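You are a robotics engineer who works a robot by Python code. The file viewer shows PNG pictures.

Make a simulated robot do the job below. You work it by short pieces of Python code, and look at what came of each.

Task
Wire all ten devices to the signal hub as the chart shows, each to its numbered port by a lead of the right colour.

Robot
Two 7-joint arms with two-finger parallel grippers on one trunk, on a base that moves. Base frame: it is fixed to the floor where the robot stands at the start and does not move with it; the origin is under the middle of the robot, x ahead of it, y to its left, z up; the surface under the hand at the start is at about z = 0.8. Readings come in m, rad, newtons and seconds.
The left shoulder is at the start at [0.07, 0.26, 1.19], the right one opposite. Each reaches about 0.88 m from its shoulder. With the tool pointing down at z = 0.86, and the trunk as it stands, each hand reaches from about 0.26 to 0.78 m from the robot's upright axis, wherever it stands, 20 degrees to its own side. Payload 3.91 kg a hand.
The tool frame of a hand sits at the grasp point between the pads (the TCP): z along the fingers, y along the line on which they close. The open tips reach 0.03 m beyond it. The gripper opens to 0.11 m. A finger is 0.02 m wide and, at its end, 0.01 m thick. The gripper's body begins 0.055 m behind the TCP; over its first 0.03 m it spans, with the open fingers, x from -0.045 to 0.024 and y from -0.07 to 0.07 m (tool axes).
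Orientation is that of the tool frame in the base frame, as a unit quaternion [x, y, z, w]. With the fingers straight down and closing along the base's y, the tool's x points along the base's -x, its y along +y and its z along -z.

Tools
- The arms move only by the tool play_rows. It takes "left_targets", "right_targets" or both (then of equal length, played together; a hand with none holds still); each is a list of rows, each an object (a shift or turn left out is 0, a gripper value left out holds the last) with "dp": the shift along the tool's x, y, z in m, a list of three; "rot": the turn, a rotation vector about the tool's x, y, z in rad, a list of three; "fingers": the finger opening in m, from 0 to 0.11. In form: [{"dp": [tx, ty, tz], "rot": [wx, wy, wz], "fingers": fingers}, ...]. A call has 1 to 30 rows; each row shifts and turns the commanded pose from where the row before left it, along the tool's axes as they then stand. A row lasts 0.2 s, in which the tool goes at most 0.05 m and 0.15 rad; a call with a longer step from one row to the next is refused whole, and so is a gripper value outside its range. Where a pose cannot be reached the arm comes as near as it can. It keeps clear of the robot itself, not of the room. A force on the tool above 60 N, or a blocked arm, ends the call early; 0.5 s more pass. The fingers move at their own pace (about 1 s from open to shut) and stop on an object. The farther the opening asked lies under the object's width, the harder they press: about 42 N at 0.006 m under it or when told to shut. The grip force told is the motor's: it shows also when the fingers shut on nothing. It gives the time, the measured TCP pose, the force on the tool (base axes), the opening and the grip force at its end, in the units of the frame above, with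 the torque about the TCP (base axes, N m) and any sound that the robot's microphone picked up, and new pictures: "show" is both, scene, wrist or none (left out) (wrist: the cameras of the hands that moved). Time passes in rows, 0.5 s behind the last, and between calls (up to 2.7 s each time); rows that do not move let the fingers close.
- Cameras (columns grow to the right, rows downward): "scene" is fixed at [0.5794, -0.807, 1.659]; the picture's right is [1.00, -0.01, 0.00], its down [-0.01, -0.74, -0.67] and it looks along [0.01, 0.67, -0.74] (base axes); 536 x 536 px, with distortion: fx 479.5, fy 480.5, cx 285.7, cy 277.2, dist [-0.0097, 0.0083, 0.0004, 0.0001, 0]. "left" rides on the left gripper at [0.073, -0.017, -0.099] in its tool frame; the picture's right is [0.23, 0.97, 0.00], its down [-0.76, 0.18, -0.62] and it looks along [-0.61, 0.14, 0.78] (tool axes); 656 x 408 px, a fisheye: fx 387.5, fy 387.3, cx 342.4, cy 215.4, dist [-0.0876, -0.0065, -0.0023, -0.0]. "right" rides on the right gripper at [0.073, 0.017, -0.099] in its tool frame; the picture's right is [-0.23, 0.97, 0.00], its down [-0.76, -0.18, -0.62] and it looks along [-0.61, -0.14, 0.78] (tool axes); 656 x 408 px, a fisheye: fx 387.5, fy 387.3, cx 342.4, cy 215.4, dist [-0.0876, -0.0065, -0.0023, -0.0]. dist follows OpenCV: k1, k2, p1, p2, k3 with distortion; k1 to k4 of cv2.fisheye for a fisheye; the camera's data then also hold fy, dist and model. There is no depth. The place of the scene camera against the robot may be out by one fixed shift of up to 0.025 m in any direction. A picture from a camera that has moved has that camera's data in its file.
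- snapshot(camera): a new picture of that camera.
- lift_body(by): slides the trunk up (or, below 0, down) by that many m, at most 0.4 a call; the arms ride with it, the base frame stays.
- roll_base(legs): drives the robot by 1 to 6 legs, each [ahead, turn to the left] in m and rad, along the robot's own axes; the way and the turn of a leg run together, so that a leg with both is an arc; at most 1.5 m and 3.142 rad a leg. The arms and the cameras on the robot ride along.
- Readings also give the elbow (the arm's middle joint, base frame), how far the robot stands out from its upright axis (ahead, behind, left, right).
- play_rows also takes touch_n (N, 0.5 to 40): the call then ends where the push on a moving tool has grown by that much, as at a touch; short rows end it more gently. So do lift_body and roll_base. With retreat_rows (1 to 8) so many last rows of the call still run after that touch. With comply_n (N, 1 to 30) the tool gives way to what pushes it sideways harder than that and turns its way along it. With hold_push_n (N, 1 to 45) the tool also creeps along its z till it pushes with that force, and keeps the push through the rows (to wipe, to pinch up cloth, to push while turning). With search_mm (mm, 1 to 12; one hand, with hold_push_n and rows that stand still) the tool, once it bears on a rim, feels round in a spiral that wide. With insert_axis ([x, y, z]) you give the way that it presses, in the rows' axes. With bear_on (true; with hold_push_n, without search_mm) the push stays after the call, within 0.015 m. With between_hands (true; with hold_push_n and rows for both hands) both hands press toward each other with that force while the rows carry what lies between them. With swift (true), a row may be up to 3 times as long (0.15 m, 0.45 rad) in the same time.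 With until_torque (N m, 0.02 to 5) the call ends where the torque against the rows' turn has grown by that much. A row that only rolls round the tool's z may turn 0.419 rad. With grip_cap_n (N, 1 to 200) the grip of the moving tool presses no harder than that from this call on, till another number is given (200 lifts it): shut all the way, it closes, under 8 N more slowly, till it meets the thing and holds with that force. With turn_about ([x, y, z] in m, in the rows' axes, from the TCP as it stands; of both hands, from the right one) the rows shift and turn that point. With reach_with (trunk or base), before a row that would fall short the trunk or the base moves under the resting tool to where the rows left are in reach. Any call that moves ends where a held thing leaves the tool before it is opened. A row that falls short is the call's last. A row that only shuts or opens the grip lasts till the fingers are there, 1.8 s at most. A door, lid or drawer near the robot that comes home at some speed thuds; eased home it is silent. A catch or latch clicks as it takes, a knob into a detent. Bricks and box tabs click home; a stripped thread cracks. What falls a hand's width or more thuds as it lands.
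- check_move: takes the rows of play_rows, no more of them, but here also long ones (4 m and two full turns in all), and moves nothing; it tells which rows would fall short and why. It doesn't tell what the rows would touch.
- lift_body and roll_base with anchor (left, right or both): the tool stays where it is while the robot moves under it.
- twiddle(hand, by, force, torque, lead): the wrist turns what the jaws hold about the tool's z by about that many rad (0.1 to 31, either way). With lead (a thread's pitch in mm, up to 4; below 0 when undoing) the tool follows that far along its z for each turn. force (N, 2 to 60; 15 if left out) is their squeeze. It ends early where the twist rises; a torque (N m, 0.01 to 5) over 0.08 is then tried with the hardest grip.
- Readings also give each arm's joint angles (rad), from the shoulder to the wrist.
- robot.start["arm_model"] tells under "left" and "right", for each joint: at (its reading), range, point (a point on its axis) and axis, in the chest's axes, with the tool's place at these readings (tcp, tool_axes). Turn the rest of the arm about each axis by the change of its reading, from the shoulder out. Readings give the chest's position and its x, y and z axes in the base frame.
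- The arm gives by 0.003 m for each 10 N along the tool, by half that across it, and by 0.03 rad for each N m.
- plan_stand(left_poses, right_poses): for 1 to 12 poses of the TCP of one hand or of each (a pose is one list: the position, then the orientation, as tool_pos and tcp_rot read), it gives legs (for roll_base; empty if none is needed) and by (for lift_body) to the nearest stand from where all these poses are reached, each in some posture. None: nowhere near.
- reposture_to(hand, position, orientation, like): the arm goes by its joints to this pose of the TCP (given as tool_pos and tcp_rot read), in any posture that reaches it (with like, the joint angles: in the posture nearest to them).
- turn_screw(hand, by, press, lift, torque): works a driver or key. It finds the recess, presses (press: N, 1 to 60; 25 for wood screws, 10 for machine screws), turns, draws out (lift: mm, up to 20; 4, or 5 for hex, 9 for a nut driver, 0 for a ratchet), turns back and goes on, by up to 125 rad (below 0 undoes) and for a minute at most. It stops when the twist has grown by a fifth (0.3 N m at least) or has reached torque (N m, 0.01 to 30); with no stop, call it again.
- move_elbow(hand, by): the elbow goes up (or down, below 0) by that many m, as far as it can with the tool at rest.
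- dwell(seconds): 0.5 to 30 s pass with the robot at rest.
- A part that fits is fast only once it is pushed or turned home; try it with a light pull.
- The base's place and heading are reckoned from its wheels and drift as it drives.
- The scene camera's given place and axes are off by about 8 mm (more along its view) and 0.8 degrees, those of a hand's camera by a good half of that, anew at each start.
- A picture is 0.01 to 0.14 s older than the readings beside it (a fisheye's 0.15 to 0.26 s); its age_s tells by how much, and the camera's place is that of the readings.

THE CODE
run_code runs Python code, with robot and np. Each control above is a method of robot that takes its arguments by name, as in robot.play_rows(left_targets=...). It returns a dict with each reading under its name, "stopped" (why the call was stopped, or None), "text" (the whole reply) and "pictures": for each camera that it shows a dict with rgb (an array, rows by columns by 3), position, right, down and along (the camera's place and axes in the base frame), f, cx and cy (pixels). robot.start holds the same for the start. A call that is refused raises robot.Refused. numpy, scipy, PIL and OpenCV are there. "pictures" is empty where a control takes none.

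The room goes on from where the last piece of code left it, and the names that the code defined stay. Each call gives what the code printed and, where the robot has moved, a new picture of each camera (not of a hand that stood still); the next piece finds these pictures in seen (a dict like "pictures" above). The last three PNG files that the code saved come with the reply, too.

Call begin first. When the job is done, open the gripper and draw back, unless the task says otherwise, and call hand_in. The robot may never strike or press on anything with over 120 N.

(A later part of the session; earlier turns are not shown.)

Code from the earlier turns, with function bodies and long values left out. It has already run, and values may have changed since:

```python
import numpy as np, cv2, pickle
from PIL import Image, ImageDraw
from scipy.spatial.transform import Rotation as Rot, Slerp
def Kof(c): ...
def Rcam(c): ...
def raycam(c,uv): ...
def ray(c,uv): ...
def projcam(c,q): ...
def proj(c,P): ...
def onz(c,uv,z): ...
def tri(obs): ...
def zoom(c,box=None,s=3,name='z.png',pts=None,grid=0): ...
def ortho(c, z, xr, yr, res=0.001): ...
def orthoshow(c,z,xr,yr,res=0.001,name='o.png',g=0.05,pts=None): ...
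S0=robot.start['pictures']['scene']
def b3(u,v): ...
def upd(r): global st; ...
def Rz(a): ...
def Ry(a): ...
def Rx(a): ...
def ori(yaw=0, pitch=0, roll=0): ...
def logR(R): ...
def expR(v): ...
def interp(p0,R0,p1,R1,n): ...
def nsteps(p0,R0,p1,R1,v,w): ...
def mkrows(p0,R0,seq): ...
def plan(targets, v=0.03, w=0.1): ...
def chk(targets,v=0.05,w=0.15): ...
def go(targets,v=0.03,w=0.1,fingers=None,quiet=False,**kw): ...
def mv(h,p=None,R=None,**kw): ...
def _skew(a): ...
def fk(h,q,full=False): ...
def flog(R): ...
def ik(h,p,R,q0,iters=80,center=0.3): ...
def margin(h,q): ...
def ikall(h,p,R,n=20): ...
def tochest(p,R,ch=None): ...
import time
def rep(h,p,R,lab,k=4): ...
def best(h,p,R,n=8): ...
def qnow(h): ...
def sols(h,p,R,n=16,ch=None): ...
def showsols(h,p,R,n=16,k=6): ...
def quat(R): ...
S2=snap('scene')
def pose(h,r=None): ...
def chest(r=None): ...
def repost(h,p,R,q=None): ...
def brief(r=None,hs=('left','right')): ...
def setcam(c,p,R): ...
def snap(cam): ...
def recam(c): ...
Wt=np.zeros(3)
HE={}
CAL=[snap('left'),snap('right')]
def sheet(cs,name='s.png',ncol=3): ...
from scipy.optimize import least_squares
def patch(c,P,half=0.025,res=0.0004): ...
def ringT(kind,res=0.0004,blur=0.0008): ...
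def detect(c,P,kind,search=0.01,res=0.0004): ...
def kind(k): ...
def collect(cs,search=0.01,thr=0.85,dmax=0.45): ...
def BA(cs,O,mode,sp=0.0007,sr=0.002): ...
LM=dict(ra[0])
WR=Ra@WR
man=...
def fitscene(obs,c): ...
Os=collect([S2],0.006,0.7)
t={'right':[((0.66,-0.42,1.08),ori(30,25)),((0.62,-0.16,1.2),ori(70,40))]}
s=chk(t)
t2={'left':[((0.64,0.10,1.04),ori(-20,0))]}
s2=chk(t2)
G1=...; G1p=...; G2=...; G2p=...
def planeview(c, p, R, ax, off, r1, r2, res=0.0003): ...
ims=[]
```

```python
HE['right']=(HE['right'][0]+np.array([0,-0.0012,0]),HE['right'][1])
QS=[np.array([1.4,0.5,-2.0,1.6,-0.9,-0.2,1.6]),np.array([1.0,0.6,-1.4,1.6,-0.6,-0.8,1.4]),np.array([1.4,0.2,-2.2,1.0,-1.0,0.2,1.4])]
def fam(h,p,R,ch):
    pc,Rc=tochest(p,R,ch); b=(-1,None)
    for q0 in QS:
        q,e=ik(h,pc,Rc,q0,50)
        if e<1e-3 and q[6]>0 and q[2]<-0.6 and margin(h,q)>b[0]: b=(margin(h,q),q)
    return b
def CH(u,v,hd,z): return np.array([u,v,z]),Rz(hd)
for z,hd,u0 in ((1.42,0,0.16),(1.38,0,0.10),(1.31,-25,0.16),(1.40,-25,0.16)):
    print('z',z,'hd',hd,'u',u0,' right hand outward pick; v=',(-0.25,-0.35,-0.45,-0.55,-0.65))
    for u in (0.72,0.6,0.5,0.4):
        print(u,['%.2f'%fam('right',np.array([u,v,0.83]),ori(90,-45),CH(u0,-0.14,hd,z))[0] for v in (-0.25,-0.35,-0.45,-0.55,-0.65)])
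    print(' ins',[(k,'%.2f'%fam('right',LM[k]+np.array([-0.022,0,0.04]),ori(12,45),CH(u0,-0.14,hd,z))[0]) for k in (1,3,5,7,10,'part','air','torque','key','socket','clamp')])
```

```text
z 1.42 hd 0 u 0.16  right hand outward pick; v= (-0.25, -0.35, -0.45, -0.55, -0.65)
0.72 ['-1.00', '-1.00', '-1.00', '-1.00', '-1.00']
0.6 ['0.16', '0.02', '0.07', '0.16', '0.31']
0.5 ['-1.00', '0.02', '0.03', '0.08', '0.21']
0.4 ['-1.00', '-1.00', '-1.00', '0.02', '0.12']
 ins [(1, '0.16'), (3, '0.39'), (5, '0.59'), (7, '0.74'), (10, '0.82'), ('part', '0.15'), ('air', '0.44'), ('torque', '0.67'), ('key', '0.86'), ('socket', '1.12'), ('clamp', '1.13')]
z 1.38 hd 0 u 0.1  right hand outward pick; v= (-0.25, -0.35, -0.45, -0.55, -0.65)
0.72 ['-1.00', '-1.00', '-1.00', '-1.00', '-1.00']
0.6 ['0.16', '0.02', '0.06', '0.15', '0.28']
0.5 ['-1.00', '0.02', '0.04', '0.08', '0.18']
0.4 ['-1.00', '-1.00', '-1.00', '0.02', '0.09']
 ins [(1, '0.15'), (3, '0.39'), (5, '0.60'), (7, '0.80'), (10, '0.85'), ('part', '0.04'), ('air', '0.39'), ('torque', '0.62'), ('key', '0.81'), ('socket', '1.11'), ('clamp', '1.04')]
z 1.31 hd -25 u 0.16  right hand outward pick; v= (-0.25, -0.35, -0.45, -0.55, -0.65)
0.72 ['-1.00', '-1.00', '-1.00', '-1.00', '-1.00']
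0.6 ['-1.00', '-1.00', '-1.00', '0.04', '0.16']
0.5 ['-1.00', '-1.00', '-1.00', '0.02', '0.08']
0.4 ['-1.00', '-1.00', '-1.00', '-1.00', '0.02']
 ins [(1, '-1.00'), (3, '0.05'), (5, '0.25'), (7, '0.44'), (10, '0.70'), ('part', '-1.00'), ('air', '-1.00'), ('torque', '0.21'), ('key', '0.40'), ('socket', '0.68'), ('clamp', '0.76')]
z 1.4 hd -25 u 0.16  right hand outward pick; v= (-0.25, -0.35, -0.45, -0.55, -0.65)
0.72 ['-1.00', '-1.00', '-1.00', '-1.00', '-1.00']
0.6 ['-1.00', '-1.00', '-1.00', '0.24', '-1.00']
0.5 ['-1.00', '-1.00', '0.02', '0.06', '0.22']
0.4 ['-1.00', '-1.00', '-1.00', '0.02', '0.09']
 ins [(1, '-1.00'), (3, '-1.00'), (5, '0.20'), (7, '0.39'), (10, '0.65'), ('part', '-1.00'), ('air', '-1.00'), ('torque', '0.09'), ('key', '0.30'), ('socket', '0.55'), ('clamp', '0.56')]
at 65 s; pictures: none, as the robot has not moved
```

```python
t0=time.time()
for (u0,v0,hd,z) in ((0.16,-0.14,20,1.42),(0.16,-0.14,40,1.42),(0.2,0.05,0,1.40),(0.2,0.05,-20,1.40),(0.24,0.15,-20,1.38),(0.24,-0.14,0,1.42)):
    print('base',u0,v0,hd,z,' right hand outward pick; v=',(-0.25,-0.35,-0.45,-0.55,-0.65))
    for u in (0.72,0.6,0.5,0.4):
        print(u,['%.2f'%fam('right',np.array([u,v,0.83]),ori(90,-45),CH(u0,v0,hd,z))[0] for v in (-0.25,-0.35,-0.45,-0.55,-0.65)])
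    print(' ins',[(k,'%.2f'%fam('right',LM[k]+np.array([-0.022,0,0.04]),ori(12,45),CH(u0,v0,hd,z))[0]) for k in ('stack','code',1,3,5,7,10,'part','air','torque','key','socket','clamp')])
print(time.time()-t0)
```

```text
base 0.16 -0.14 20 1.42  right hand outward pick; v= (-0.25, -0.35, -0.45, -0.55, -0.65)
0.72 ['-1.00', '0.10', '0.18', '0.30', '0.42']
0.6 ['0.03', '0.09', '0.12', '0.21', '0.39']
0.5 ['0.04', '0.07', '0.08', '0.14', '0.34']
0.4 ['0.02', '0.05', '0.04', '0.07', '0.29']
 ins [('stack', '-1.00'), ('code', '0.36'), (1, '0.52'), (3, '0.66'), (5, '0.50'), (7, '0.46'), (10, '0.65'), ('part', '0.63'), ('air', '0.86'), ('torque', '0.95'), ('key', '0.88'), ('socket', '0.96'), ('clamp', '1.04')]
base 0.16 -0.14 40 1.42  right hand outward pick; v= (-0.25, -0.35, -0.45, -0.55, -0.65)
0.72 ['0.14', '0.20', '0.29', '0.41', '0.59']
0.6 ['0.15', '0.18', '0.24', '0.40', '0.62']
0.5 ['0.15', '0.16', '0.19', '0.35', '0.67']
0.4 ['0.15', '0.13', '0.14', '0.26', '0.68']
 ins [('stack', '-1.00'), ('code', '0.78'), (1, '0.50'), (3, '0.46'), (5, '0.20'), (7, '0.20'), (10, '0.22'), ('part', '0.76'), ('air', '0.82'), ('torque', '0.75'), ('key', '0.74'), ('socket', '0.66'), ('clamp', '0.57')]
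base 0.2 0.05 0 1.4  right hand outward pick; v= (-0.25, -0.35, -0.45, -0.55, -0.65)
0.72 ['0.12', '0.20', '0.34', '0.37', '-1.00']
0.6 ['0.04', '0.09', '0.20', '0.40', '0.68']
0.5 ['0.02', '0.02', '0.11', '0.39', '0.70']
0.4 ['-1.00', '-1.00', '0.02', '0.40', '0.66']
 ins [('stack', '-1.00'), ('code', '0.54'), (1, '0.55'), (3, '0.57'), (5, '0.67'), (7, '0.66'), (10, '0.75'), ('part', '0.76'), ('air', '0.96'), ('torque', '0.94'), ('key', '0.99'), ('socket', '1.12'), ('clamp', '0.81')]
base 0.2 0.05 -20 1.4  right hand outward pick; v= (-0.25, -0.35, -0.45, -0.55, -0.65)
0.72 ['-1.00', '-1.00', '-1.00', '-1.00', '-1.00']
0.6 ['0.02', '0.10', '0.26', '0.47', '-1.00']
0.5 ['-1.00', '0.02', '0.12', '0.37', '0.53']
0.4 ['-1.00', '-1.00', '0.02', '0.31', '0.55']
 ins [('stack', '-1.00'), ('code', '0.12'), (1, '0.40'), (3, '0.60'), (5, '0.78'), (7, '0.89'), (10, '0.98'), ('part', '0.35'), ('air', '0.55'), ('torque', '0.70'), ('key', '0.82'), ('socket', '0.72'), ('clamp', '-1.00')]
base 0.24 0.15 -20 1.38  right hand outward pick; v= (-0.25, -0.35, -0.45, -0.55, -0.65)
0.72 ['0.29', '-1.00', '-1.00', '-1.00', '-1.00']
0.6 ['0.04', '0.15', '0.36', '0.53', '-1.00']
0.5 ['-1.00', '0.05', '0.27', '0.56', '0.40']
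0.4 ['-1.00', '-1.00', '0.21', '0.57', '-1.00']
 ins [('stack', '-1.00'), ('code', '0.46'), (1, '0.71'), (3, '0.71'), (5, '0.72'), (7, '0.78'), (10, '0.97'), ('part', '0.66'), ('air', '0.82'), ('torque', '0.95'), ('key', '1.04'), ('socket', '0.58'), ('clamp', '-1.00')]
base 0.24 -0.14 0 1.42  right hand outward pick; v= (-0.25, -0.35, -0.45, -0.55, -0.65)
0.72 ['-1.00', '0.20', '0.10', '0.20', '0.35']
0.6 ['-1.00', '0.02', '0.04', '0.09', '0.23']
0.5 ['-1.00', '-1.00', '-1.00', '0.02', '0.14']
0.4 ['-1.00', '-1.00', '-1.00', '-1.00', '0.04']
 ins [('stack', '-1.00'), ('code', '-1.00'), (1, '0.19'), (3, '0.38'), (5, '0.40'), (7, '0.39'), (10, '0.66'), ('part', '0.27'), ('air', '0.52'), ('torque', '0.75'), ('key', '0.92'), ('socket', '0.93'), ('clamp', '1.05')]
10.714179039001465
at 65 s; pictures: none, as the robot has not moved
```

```python
lib6=r'''
def heading():
    R=chest()[1]; return np.degrees(np.arctan2(R[1,0],R[0,0]))
def parkpose(h):
    cp,cR=chest(); s=1 if h=='left' else -1
    p=cp+cR@np.array([0.42,s*0.30,0]); p[2]=1.10
    return p,ori(heading()-s*35,0)
def localize(cs,search=0.015,thr=0.85,apply=True):
    # planar correction of the base->table transform from rings seen in wrist pictures
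    global WR,Wt
    O=collect(cs,search,thr,0.5)
    if len(O)<3: print('too few rings',len(O)); return False
    A=np.array([onz(cs[o[0]],o[2],LM[o[1]][2])[0] for o in O]); B=np.array([LM[o[1]] for o in O])
    m=A.mean(0)
    def f(x): return np.r_[(((A-m)@Rz(x[2]).T+m+np.array([x[0],x[1],0]))-B)[:,:2].ravel()/0.001,x[2]/1.0]
    s=least_squares(f,np.zeros(3),loss='soft_l1'); x=s.x
    print('localize n=%d shift %.1f %.1f mm yaw %.2f rms %.1f'%(len(O),x[0]*1e3,x[1]*1e3,x[2],s.fun[:-1].std()))
    if apply:
        Rr=Rz(x[2]); t=m+np.array([x[0],x[1],0])-Rr@m
        WR=Rr@WR; Wt=Rr@Wt+t
        for c in cs: c['tp']=Rr@c['tp']+t; c['tR']=Rr@c['tR']; recam(c)
    return True
def turnto(hd):
    d=hd-heading()
    r=upd(robot.roll_base(legs=[[0,float(np.radians(d))]]))
    print('heading %.1f'%heading(),'chest',chest()[0],r['stopped'])
def pickpose(c,ang,alpha,clear=0.0015,s=-0.004):
    R=ori(ang-180,-alpha); d=np.array([np.cos(np.radians(ang)),np.sin(np.radians(ang)),0])
    corner=np.array([c[0],c[1],ZT+clear])+s*d
    return corner-R@np.array([-0.01,0,0.03]),R
def tgo(t,**kw):
    s=chk(t)
    if 'every row' not in s: print('NOT RUN:',s); raise RuntimeError('out of reach')
    return go(t,**kw)
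ZT=0.8004
'''
open('lib6.py','w').write(lib6); exec(lib6)
r=upd(robot.lift_body(by=0.10)); print(chest()[0])
tgo({'left':[parkpose('left')]}); tgo({'right':[parkpose('right')]})
turnto(35)
tgo({'right':[((0.64,-0.22,1.05),ori(45,5))]})
c=snap('right'); localize([c]); localize([c],0.005)
```

```text
[ 0.1608 -0.1395  1.4095]
left at [0.5829 0.1531 1.1001] err 2.6 mm 0.3 deg F [0.0, 0.6, 0.5] q [ 1.82  0.75 -2.14  2.19 -1.15 -0.07  2.33]
right at [ 0.5738 -0.4441  1.0994] err 2.8 mm 0.4 deg F [-0.2, 0.2, 0.3] q [ 1.85  0.75 -2.19  2.2  -1.1  -0.08  2.33]
heading 33.4 chest [ 0.1601 -0.1387  1.4107] None
right at [ 0.64   -0.2219  1.0508] err 2.1 mm 0.1 deg F [0.5, 0.2, -0.4] q [ 1.68  0.94 -2.19  2.36 -1.09 -0.4   2.69]
localize n=15 shift -0.3 3.7 mm yaw 0.53 rms 0.3
localize n=15 shift 0.0 -0.0 mm yaw 0.00 rms 0.3
at 75 s; pictures: scene, right, left
```

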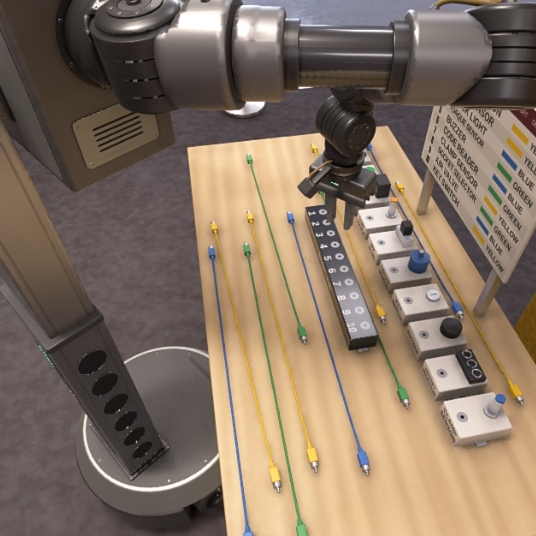

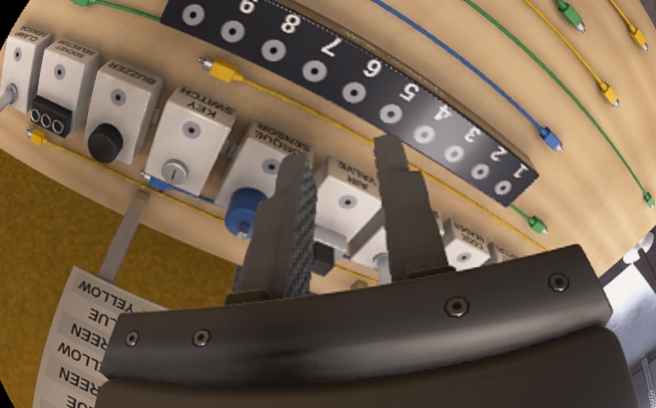

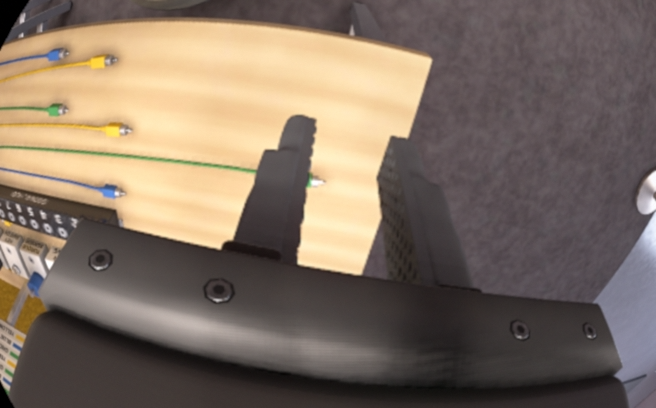

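```python
p,R=pickpose((0.60,-0.589),-90,45,clear=0.05)
t={'right':[((0.60,-0.50,1.02),ori(70,-20)),(p+[0,0,0.05],R),(p,R)]}
tgo(t,fingers={'right':0.028})
c=snap('right'); PA=c
orthoshow(c,0.807,(0.56,0.64),(-0.64,-0.53),0.0001,'o.png',g=0.01)
```

```text
right at [ 0.5976 -0.57    0.8786] err 2.5 mm 0.2 deg F [0.1, -0.9, 0.4] q [ 0.94  1.04 -2.27  1.72 -1.23 -0.65  1.59]
at 80 s; pictures: scene, right, o.png
```

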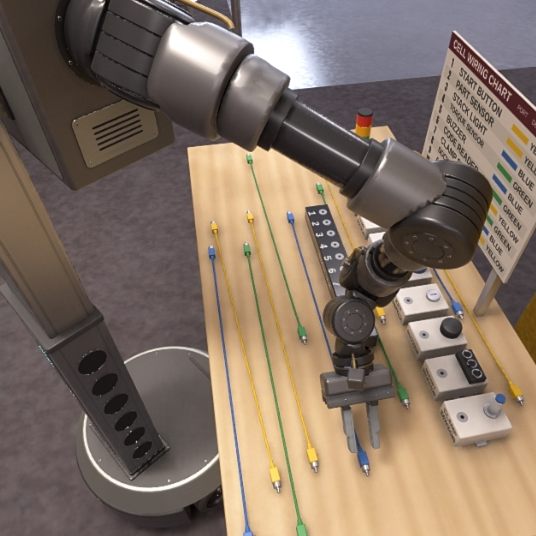

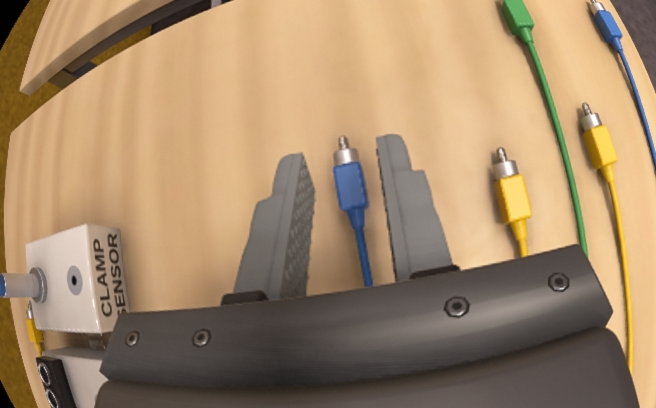

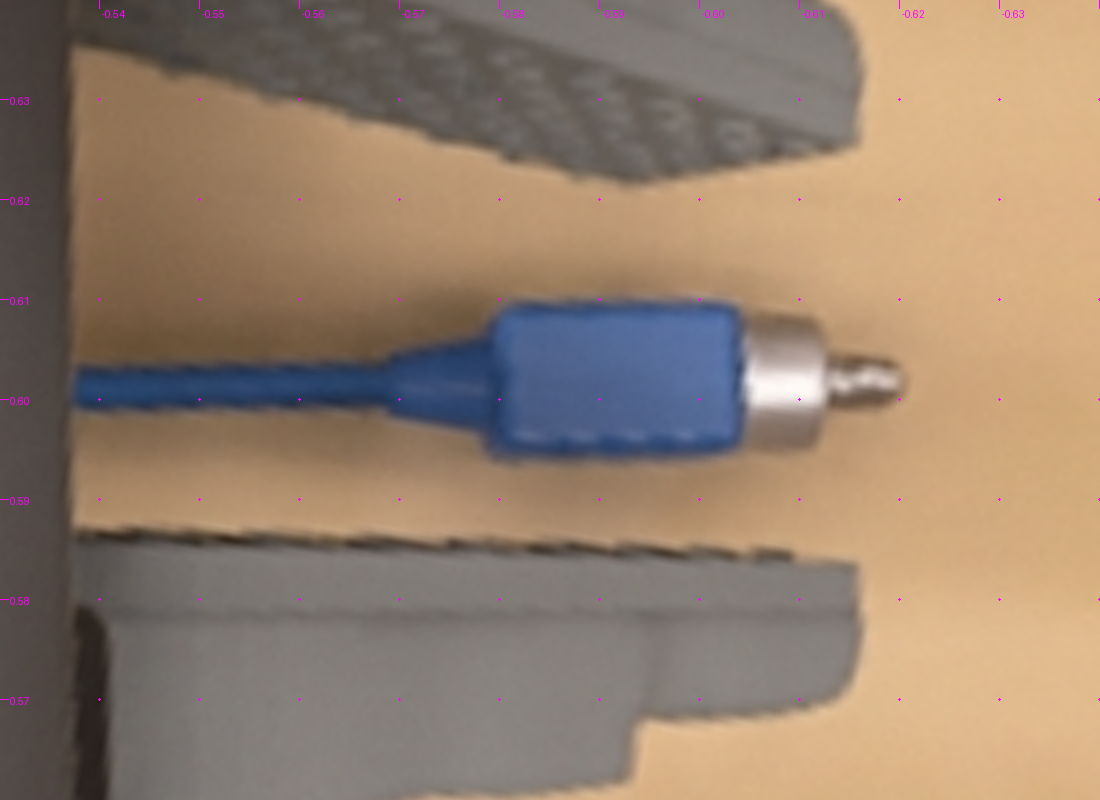

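```python
lib7=r'''
from scipy.optimize import minimize
PL=dict(L=0.0245,W=0.015,H=0.015,bl=0.008,br=0.0065,pl=0.0085,pr=0.0025)
def circ(x,r,n=14):
    a=np.arange(n)*2*np.pi/n; return np.c_[np.full(n,x),r*np.cos(a),r*np.sin(a)]
def plugparts():
    a,b,h=PL['L']/2,PL['W']/2,PL['H']/2; e=0.0009
    box=np.array([[sx*(a-d[0]),sy*(b-d[1]),sz*(h-d[2])] for sx in(-1,1) for sy in(-1,1) for sz in(-1,1) for d in((0,e,e),(e,0,e),(e,e,0))])
    cone=np.r_[circ(-a,0.0046),circ(-a-0.011,0.003)]
    bar=np.r_[circ(a,PL['br']),circ(a+PL['bl'],PL['br'])]
    t=a+PL['bl']+PL['pl']; r=PL['pr']
    pin=np.r_[circ(a+PL['bl'],r),circ(t-r,r),circ(t-0.3*r,0.7*r),[[t,0,0]]]
    return box,cone,bar,pin
def tipx(): return PL['L']/2+PL['bl']+PL['pl']
def colprob(im,col):
    f=im.astype(np.float32)+4; r,g,b=f[...,0],f[...,1],f[...,2]; s=r+g+b
    if col=='b': x=(b-r)/s; return np.clip((x+0.08)/0.26,0,1)*np.clip((x-0.03)/0.05,0,1)
    if col=='g': x=(g-r)/s; return np.clip((x+0.06)/0.24,0,1)*np.clip((x-0.015)/0.04,0,1)
    x=(np.minimum(r,g*1.25)-b)/s; return np.clip((x-0.23)/0.13,0,1)
def hull(c,P): return cv2.convexHull(proj(c,P).astype(np.float32))[:,0]
def plugR(ang,pitch=0): return Rz(ang)@Ry(pitch)
def fitplug(c,col,posefn,x0,step,pad=14,ss=6):
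    parts=plugparts(); p,R=posefn(x0); uv=proj(c,p+np.vstack(parts)@R.T)
    x0_,y0_=np.maximum(0,np.floor(uv.min(0)-pad)).astype(int); x1_,y1_=np.minimum([656,408],np.ceil(uv.max(0)+pad)).astype(int)
    Pm=colprob(c['rgb'][y0_:y1_,x0_:x1_],col); H,W_=Pm.shape
    def rend(x):
        p,R=posefn(x); m=np.zeros((H*ss,W_*ss),np.uint8)
        front=(c['position']-p)@R[:,0]>PL['L']/2
        for i,val in ((0,255),(1,255))+(((2,0),(3,0)) if front else ()):
            q=((hull(c,p+parts[i]@R.T)-[x0_,y0_]+0.5)*ss-0.5)
            cv2.fillConvexPoly(m,np.round(q*16).astype(np.int32),val,cv2.LINE_8,4)
        return cv2.GaussianBlur(cv2.resize(m,(W_,H),interpolation=cv2.INTER_AREA).astype(np.float32)/255,(0,0),0.8)
    def f(z): return float(((rend(x0+z*step)-Pm)**2).sum())
    x0=np.array(x0,float); step=np.array(step,float); z=np.zeros(len(x0))
    for sc in (1.0,0.3):
        s=minimize(f,z,method='Nelder-Mead',options=dict(initial_simplex=np.vstack([z,z+sc*np.eye(len(z))]),xatol=0.01,fatol=0.01)); z=s.x
    x=x0+z*step; M=rend(x)
    return x,float((M*Pm).sum()/M.sum())
def drawplug(c,p,R,s=6,half=55,name=None,extra=None):
    uv=proj(c,p+R[:,0]*0.004)[0]; x0,y0=int(uv[0]-half),int(uv[1]-half)
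    I=zoom(c,(x0,y0,x0+2*half,y0+2*half),s,None,extra); D=ImageDraw.Draw(I)
    for P in plugparts():
        q=(hull(c,p+P@R.T)-[x0,y0]+0.5)*s; D.line([tuple(a) for a in q]+[tuple(q[0])],fill=(255,0,0))
    if name: I.save(name)
    return I
def tableplug(c,col,c0,ang0,name='p.png'):
    fn=lambda x:(np.array([x[0],x[1],ZT+PL['H']/2]),plugR(x[2]))
    x,q=fitplug(c,col,fn,[c0[0],c0[1],ang0],[0.003,0.003,5],pad=22)
    x,q=fitplug(c,col,fn,x,[0.001,0.001,2],pad=8)
    print('plug',x,'cover %.2f'%q)
    if name: drawplug(c,*fn(x),name=name)
    return x
'''
open('lib7.py','w').write(lib7); exec(lib7)
x=tableplug(PA,'b',(0.60,-0.589),-90); I1=drawplug(PA,np.r_[x[:2],ZT+0.0075],plugR(x[2]))
x2=tableplug(PA,'y',(0.515,-0.565),-88); I2=drawplug(PA,np.r_[x2[:2],ZT+0.0075],plugR(x2[2]))
x3=tableplug(CAL[18],'g',(0.712,-0.49),-88); I3_=drawplug(CAL[18],np.r_[x3[:2],ZT+0.0075],plugR(x3[2]))
sheet([I1,I2,I3_],'p.png')
```

```text
plug [  0.6017  -0.5901 -88.7989] cover 0.87
plug [  0.5158  -0.5634 -88.9322] cover 0.41
plug [  0.7119  -0.4863 -89.2017] cover 0.80
at 80 s; pictures: p.png
```

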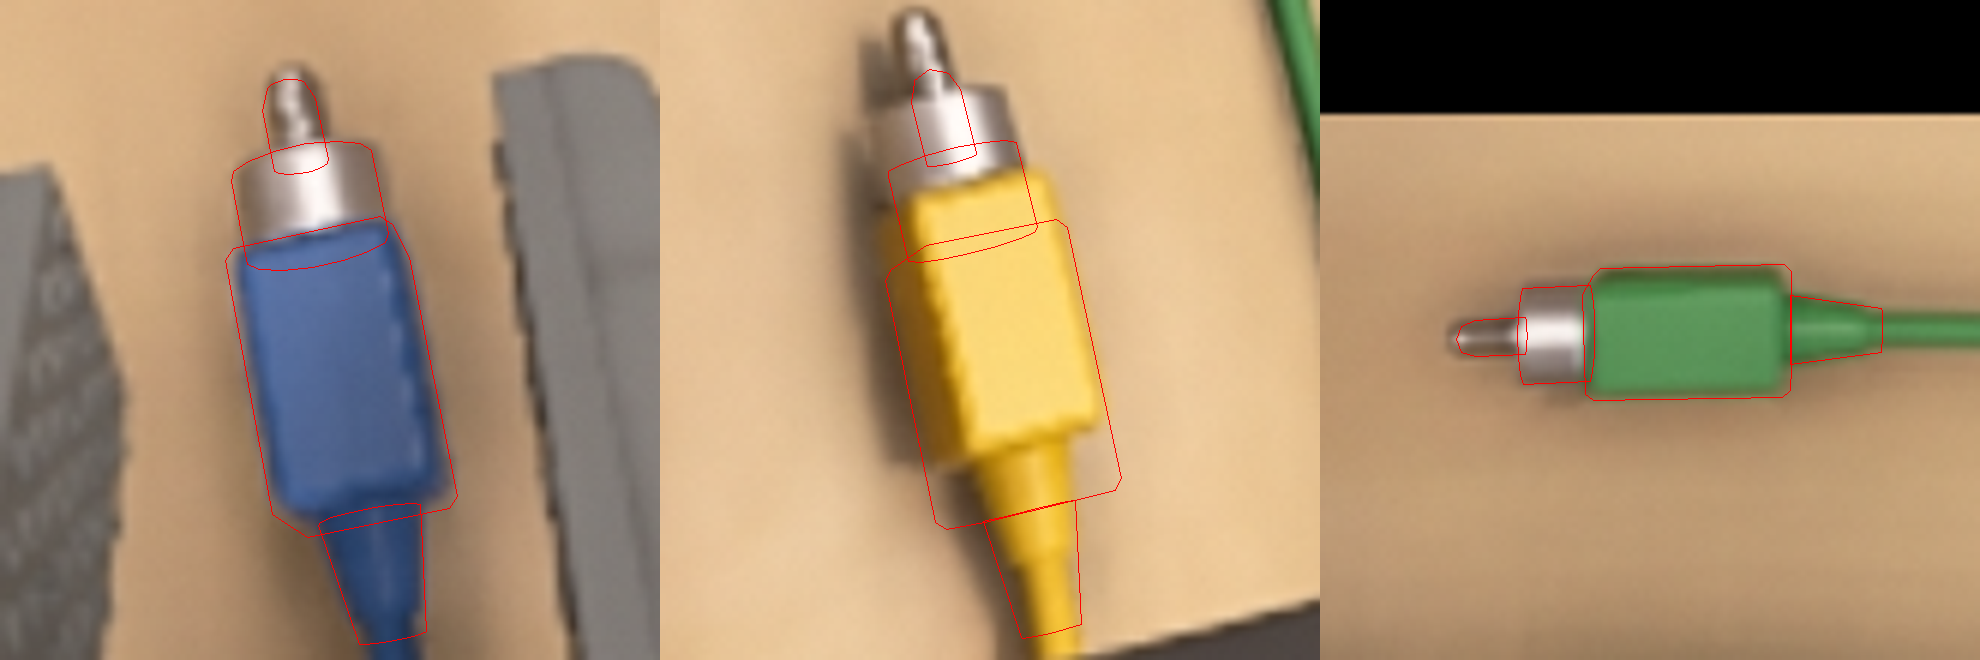

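```python
PL.update(L=0.024,W=0.014,H=0.014,bl=0.008,br=0.0065,pl=0.0095,pr=0.0025)
def colprob(im,col):
    f=im.astype(np.float32)+4; r,g,b=f[...,0],f[...,1],f[...,2]; s=r+g+b
    if col=='b': x=(b-r)/s; return np.clip((x+0.08)/0.26,0,1)*np.clip((x-0.03)/0.05,0,1)
    if col=='g': x=(g-r)/s; return np.clip((x+0.06)/0.24,0,1)*np.clip((x-0.015)/0.04,0,1)
    x=(g-b)/s; return np.clip((x-0.12)/0.055,0,1)*(r>g)
x=tableplug(PA,'b',(0.60,-0.589),-90); I1=drawplug(PA,np.r_[x[:2],ZT+0.007],plugR(x[2]))
x2=tableplug(PA,'y',(0.515,-0.565),-88); I2=drawplug(PA,np.r_[x2[:2],ZT+0.007],plugR(x2[2]))
p,R=pickpose(x,x[2],45,clear=0.012)
tgo({'right':[(p,R)]},v=0.015)
PB=snap('right')
x=tableplug(PB,'b',x,x[2]); I3_=drawplug(PB,np.r_[x[:2],ZT+0.007],plugR(x[2]))
sheet([I1,I2,I3_],'p.png')
```

```text
plug [  0.6018  -0.5906 -89.2823] cover 0.92
plug [  0.5156  -0.5684 -88.3654] cover 0.89
right at [ 0.6036 -0.5703  0.84  ] err 3.0 mm 0.1 deg F [-0.1, 0.6, 0.2] q [ 0.82  0.98 -2.19  1.56 -1.16 -0.64  1.48]
plug [  0.6031  -0.5893 -88.8276] cover 0.93
at 81 s; pictures: scene, right, p.png
```

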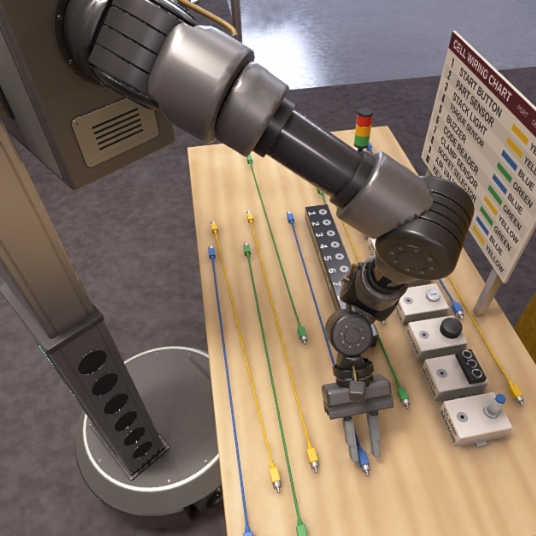

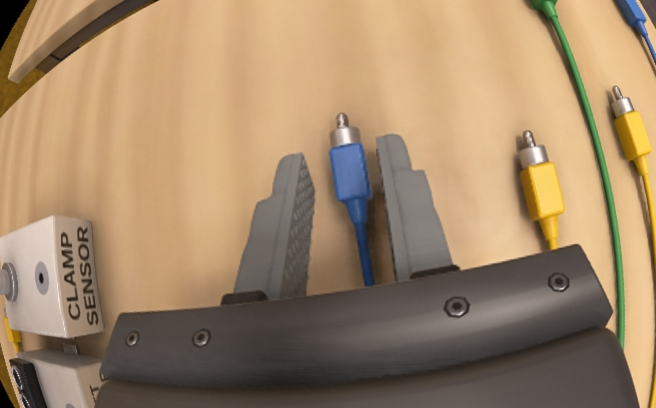

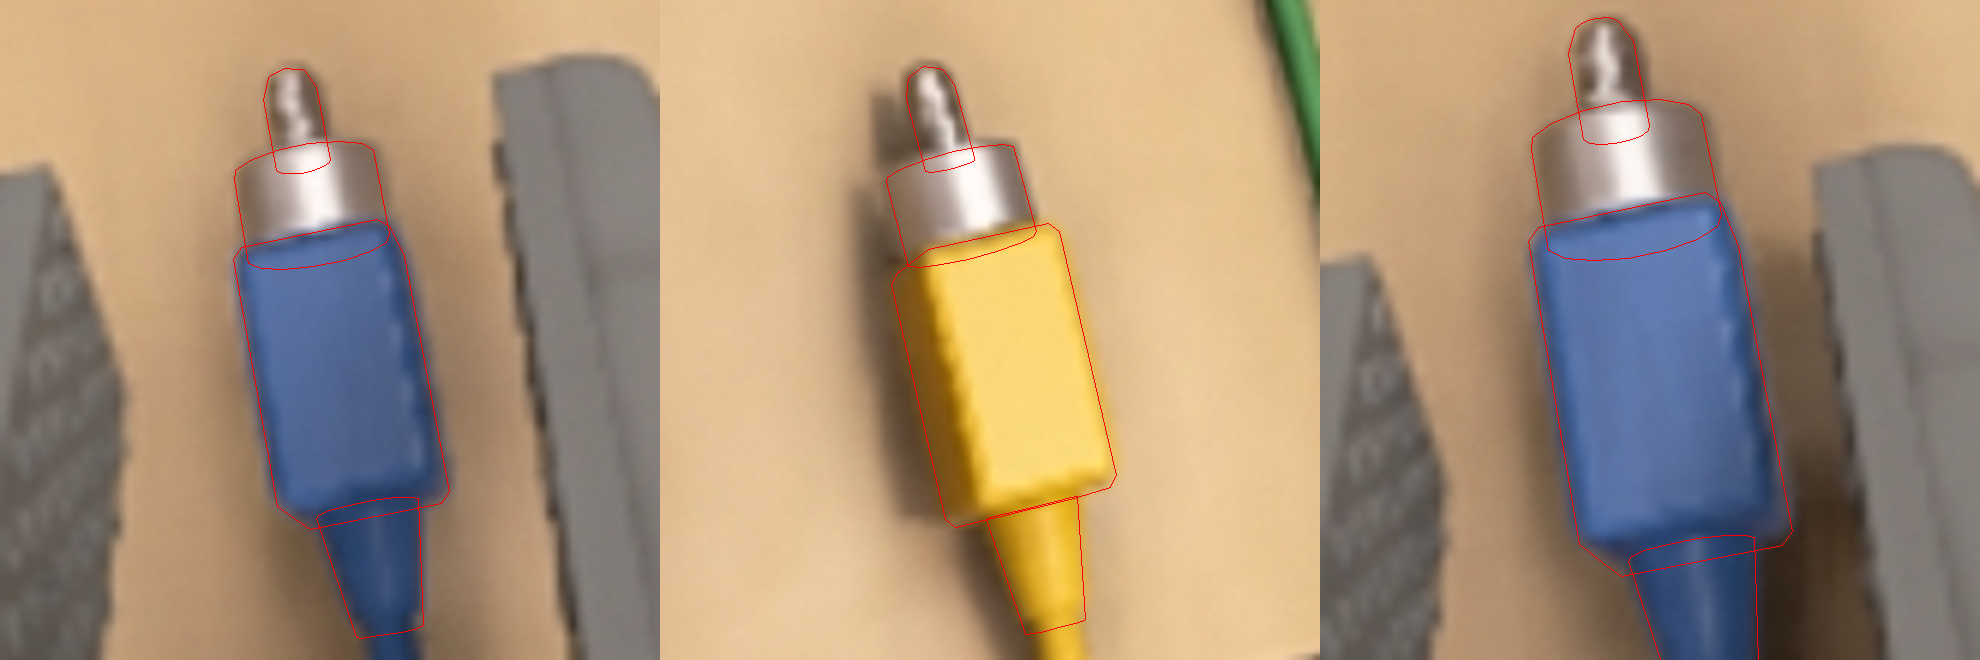

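```python
p,R=pickpose(x,x[2],45,clear=0.005,s=-0.002)
go({'right':[(p,R)]},v=0.01)
def corner(h):
    p,R=pose(h); return p+R@np.array([-0.01,0,0.03])
print(corner('right'))
r=go({'right':[(pose('right')[0]-[0,0,0.009],None)]},v=0.001,touch_n=3)
print(r['text']); print(corner('right')-[0,0,ZT])
```

```text
right at [ 0.6033 -0.5732  0.8342] err 0.8 mm 0.4 deg F [0.7, -0.4, 0.7] q [ 0.79  0.98 -2.15  1.54 -1.14 -0.65  1.45]
[ 0.6036 -0.5874  0.8059]
STOPPED: stopped in row 8 (right hand): the force on the tool changed by as much as was asked; the commanded pose now lies on the row's line, as far along as the tool got
right at [ 0.6036 -0.5739  0.8286] err 3.5 mm 0.0 deg F [-0.5, 0.1, 0.7] q [ 0.78  0.97 -2.15  1.51 -1.12 -0.65  1.43]
time: 83.4
left_tool_pos: [0.2759, 0.3988, 1.0993]
left_tcp_rot: [-0.077, 0.997, 0.004, -0.001]
left_force: [0.2, 0.0, 0.0]
left_torque: [-0.06, -0.02, 0.04]
left_finger_gap: 0.0263
left_finger_force: 0.0
left_joint angles: [1.819, 0.75, -2.14, 2.192, -1.15, -0.082, 2.328]
left_elbow: [0.0936, 0.5002, 1.4645]
right_tool_pos: [0.6983, -0.4534, 0.8286]
right_tcp_rot: [0.713, -0.587, 0.296, 0.243]
right_force: [-0.5, 0.1, 0.7]
right_torque: [0.0, -0.02, -0.01]
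right_finger_gap: 0.0278
right_finger_force: 0.0
right_joint angles: [0.775, 0.974, -2.154, 1.511, -1.124, -0.648, 1.433]
right_elbow: [0.7312, -0.3512, 1.2323]
right joints allow a turn about the tool's z of: [1.745, -4.538]
trunk travel left (down, up): [-0.92, 0.02]
robot x, y, heading: [0.1851, -0.1098, 0.77]
stands out: [0.475, 0.284, 0.578, 0.645]
chest position: [0.1823, -0.1079, 1.41]
chest axes: [[0.7163, 0.6978, 0.0], [-0.6978, 0.7163, -0.0001], [0.0, 0.0, 1.0]]
stopped in row 8 (right hand): the force on the tool changed by as much as was asked; the commanded pose now lies on the row's line, as far along as the tool got
[ 0.6038 -0.588  -0.0001]
at 83 s; pictures: scene, right
```

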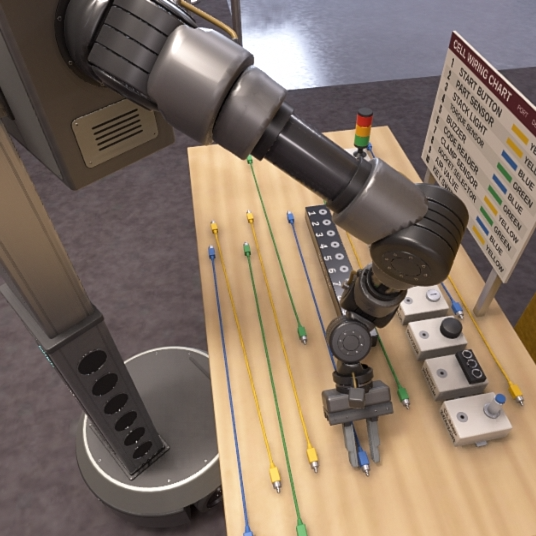

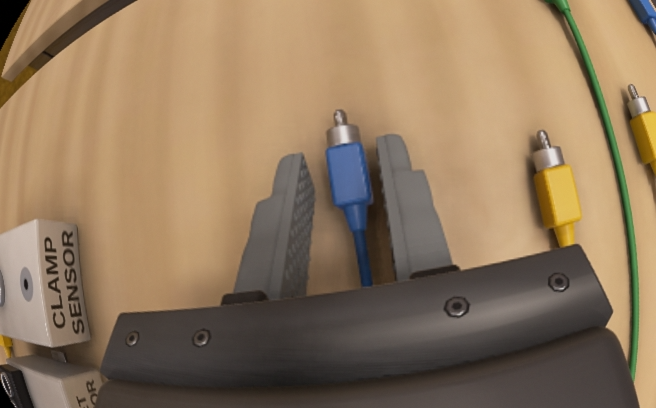

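```python
def rel(h,d,v=0.01,**kw): return go({h:[(pose(h)[0]+np.array(d,float),None)]},v=v,quiet=True,**kw)
def grip(h,g,**kw):
    r=upd(robot.play_rows(**{h+'_targets':[{'fingers':g}]},**kw)); brief(r,(h,)); return r
rel('right',[0,0,0.0007])
grip('right',0.0)
PC=snap('right'); x=tableplug(PC,'b',x,x[2],None)
pp,pR=np.r_[x[:2],ZT+0.007],plugR(x[2])
INH={'right':(PC['tR'].T@(pp-PC['tp']),PC['tR'].T@pR)}; print(INH)
I1=drawplug(PC,pp,pR)
rel('right',[0,0.01,0.06],v=0.015); brief(hs=('right',))
PD=snap('right')
def held(h,c=None):
    p,R=(c['tp'],c['tR']) if c else pose(h)
    return p+R@INH[h][0],R@INH[h][1]
I2=drawplug(PD,*held('right',PD)); sheet([I1,I2],'p.png',2)
```

```text
right p [ 0.6017 -0.5733  0.8277] F [0.5 0.  0.4] T [-0.01, 0.0, -0.03] gap 0.0137 41.9 q [ 0.77  0.97 -2.15  1.52 -1.13 -0.65  1.44]
plug [  0.6028  -0.5896 -87.3745] cover 0.86
{'right': (array([-0.0028, -0.0007,  0.0259]), array([[ 0.7065, -0.0139,  0.7075],
       [-0.0204, -0.9998,  0.0007],
       [ 0.7074, -0.0149, -0.7067]]))}
right p [ 0.6039 -0.5664  0.889 ] F [0.3 0.9 0. ] T [0.0, -0.01, -0.01] gap 0.0137 42.1 q [ 0.88  1.08 -2.13  1.75 -1.33 -0.7   1.56]
at 86 s; pictures: scene, right, p.png
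```

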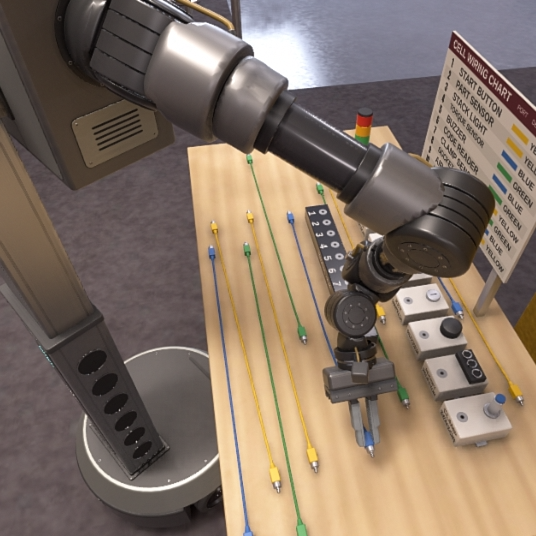

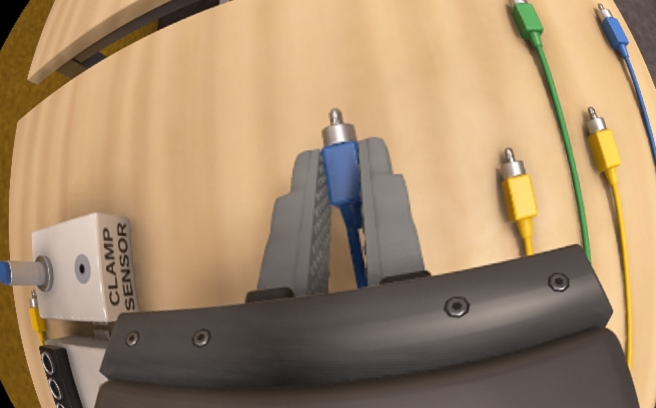

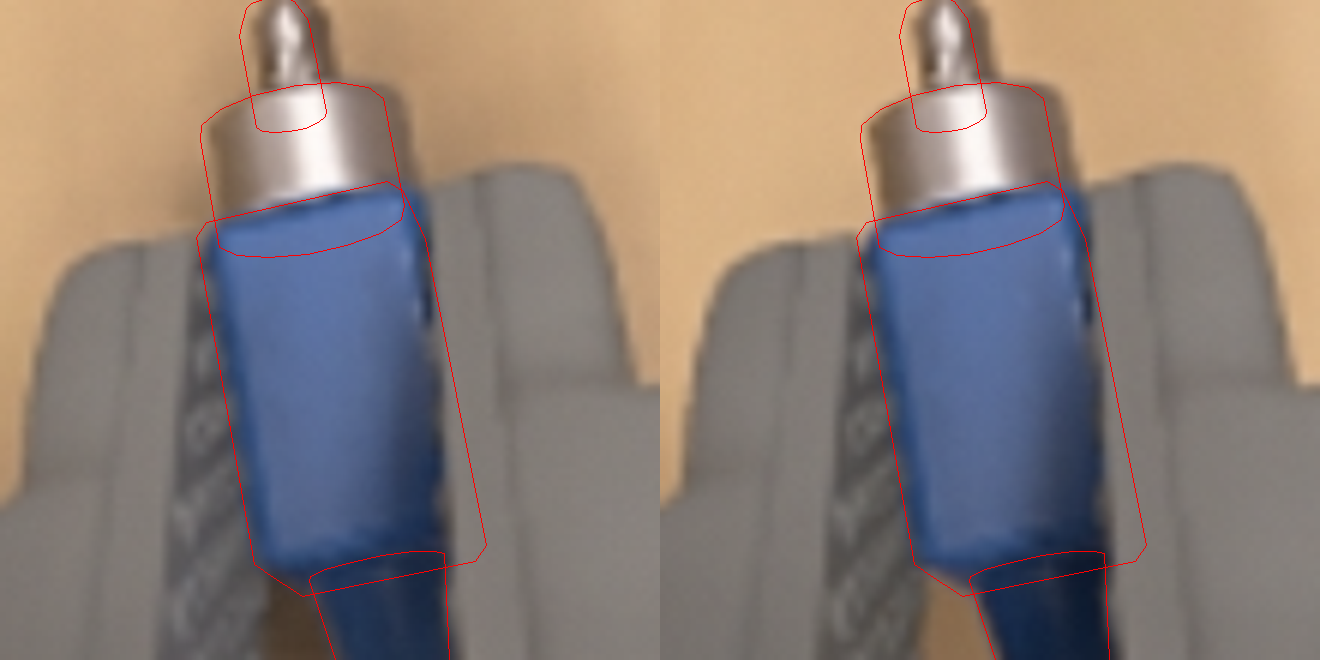

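```python
def setinh(h,c,col,alpha,hgt=0.0063,s0=0.002):
    a=np.radians(alpha); d=np.array([np.cos(a),0,np.sin(a)]); d=np.array([np.sin(np.pi/2-a),0,np.sin(a)]); up=np.array([np.sin(a),0,-np.cos(a)])
    Rp=np.stack([d,np.cross(up,d),up],1); b=np.array([-0.01,0,0.03])+hgt*up
    fn=lambda x:(c['tp']+c['tR']@(b+x[0]*d),c['tR']@Rp)
    x,q=fitplug(c,col,fn,[s0],[0.001],pad=6)
    INH[h]=(b+x[0]*d,Rp); ALP[h]=alpha; print('in hand: s=%.1f mm cover %.2f'%(x[0]*1e3,q))
ALP={}
def tip(h,c=None):
    p,R=held(h,c); return p+R[:,0]*tipx()
def inspose(h,P,yaw,dz):
    R=ori(yaw,90-ALP[h]); t=INH[h][0]+INH[h][1][:,0]*tipx()
    return np.array(P,float)+[0,0,dz]-R@t,R
setinh('right',PD,'b',45); print(INH['right'][0])
p,R=inspose('right',(0.62,-0.42,0.84),20,0.07)
t={'right':[((0.60,-0.52,0.95),ori(80,-30)),((0.60,-0.47,0.96),ori(50,5)),(p,R)]}
tgo(t)
c=snap('right'); print(held('right')[1][:,0],tip('right'))
drawplug(c,*held('right',c),s=6,half=65,name='p.png')
S=snap('scene'); zoom(S,(200,180,536,536),4,'z.png')
```

```text
in hand: s=2.6 mm cover 0.83
[-0.0037  0.      0.0274]
right at [ 0.5975 -0.4261  0.956 ] err 2.3 mm 0.3 deg F [0.0, 0.4, 0.6] q [ 0.14  1.3  -2.04  2.17  1.45 -0.56  0.92]
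[ 0.0033  0.0035 -1.    ] [ 0.6183 -0.4184  0.9098]
at 91 s; pictures: scene, right, p.png, z.png
```

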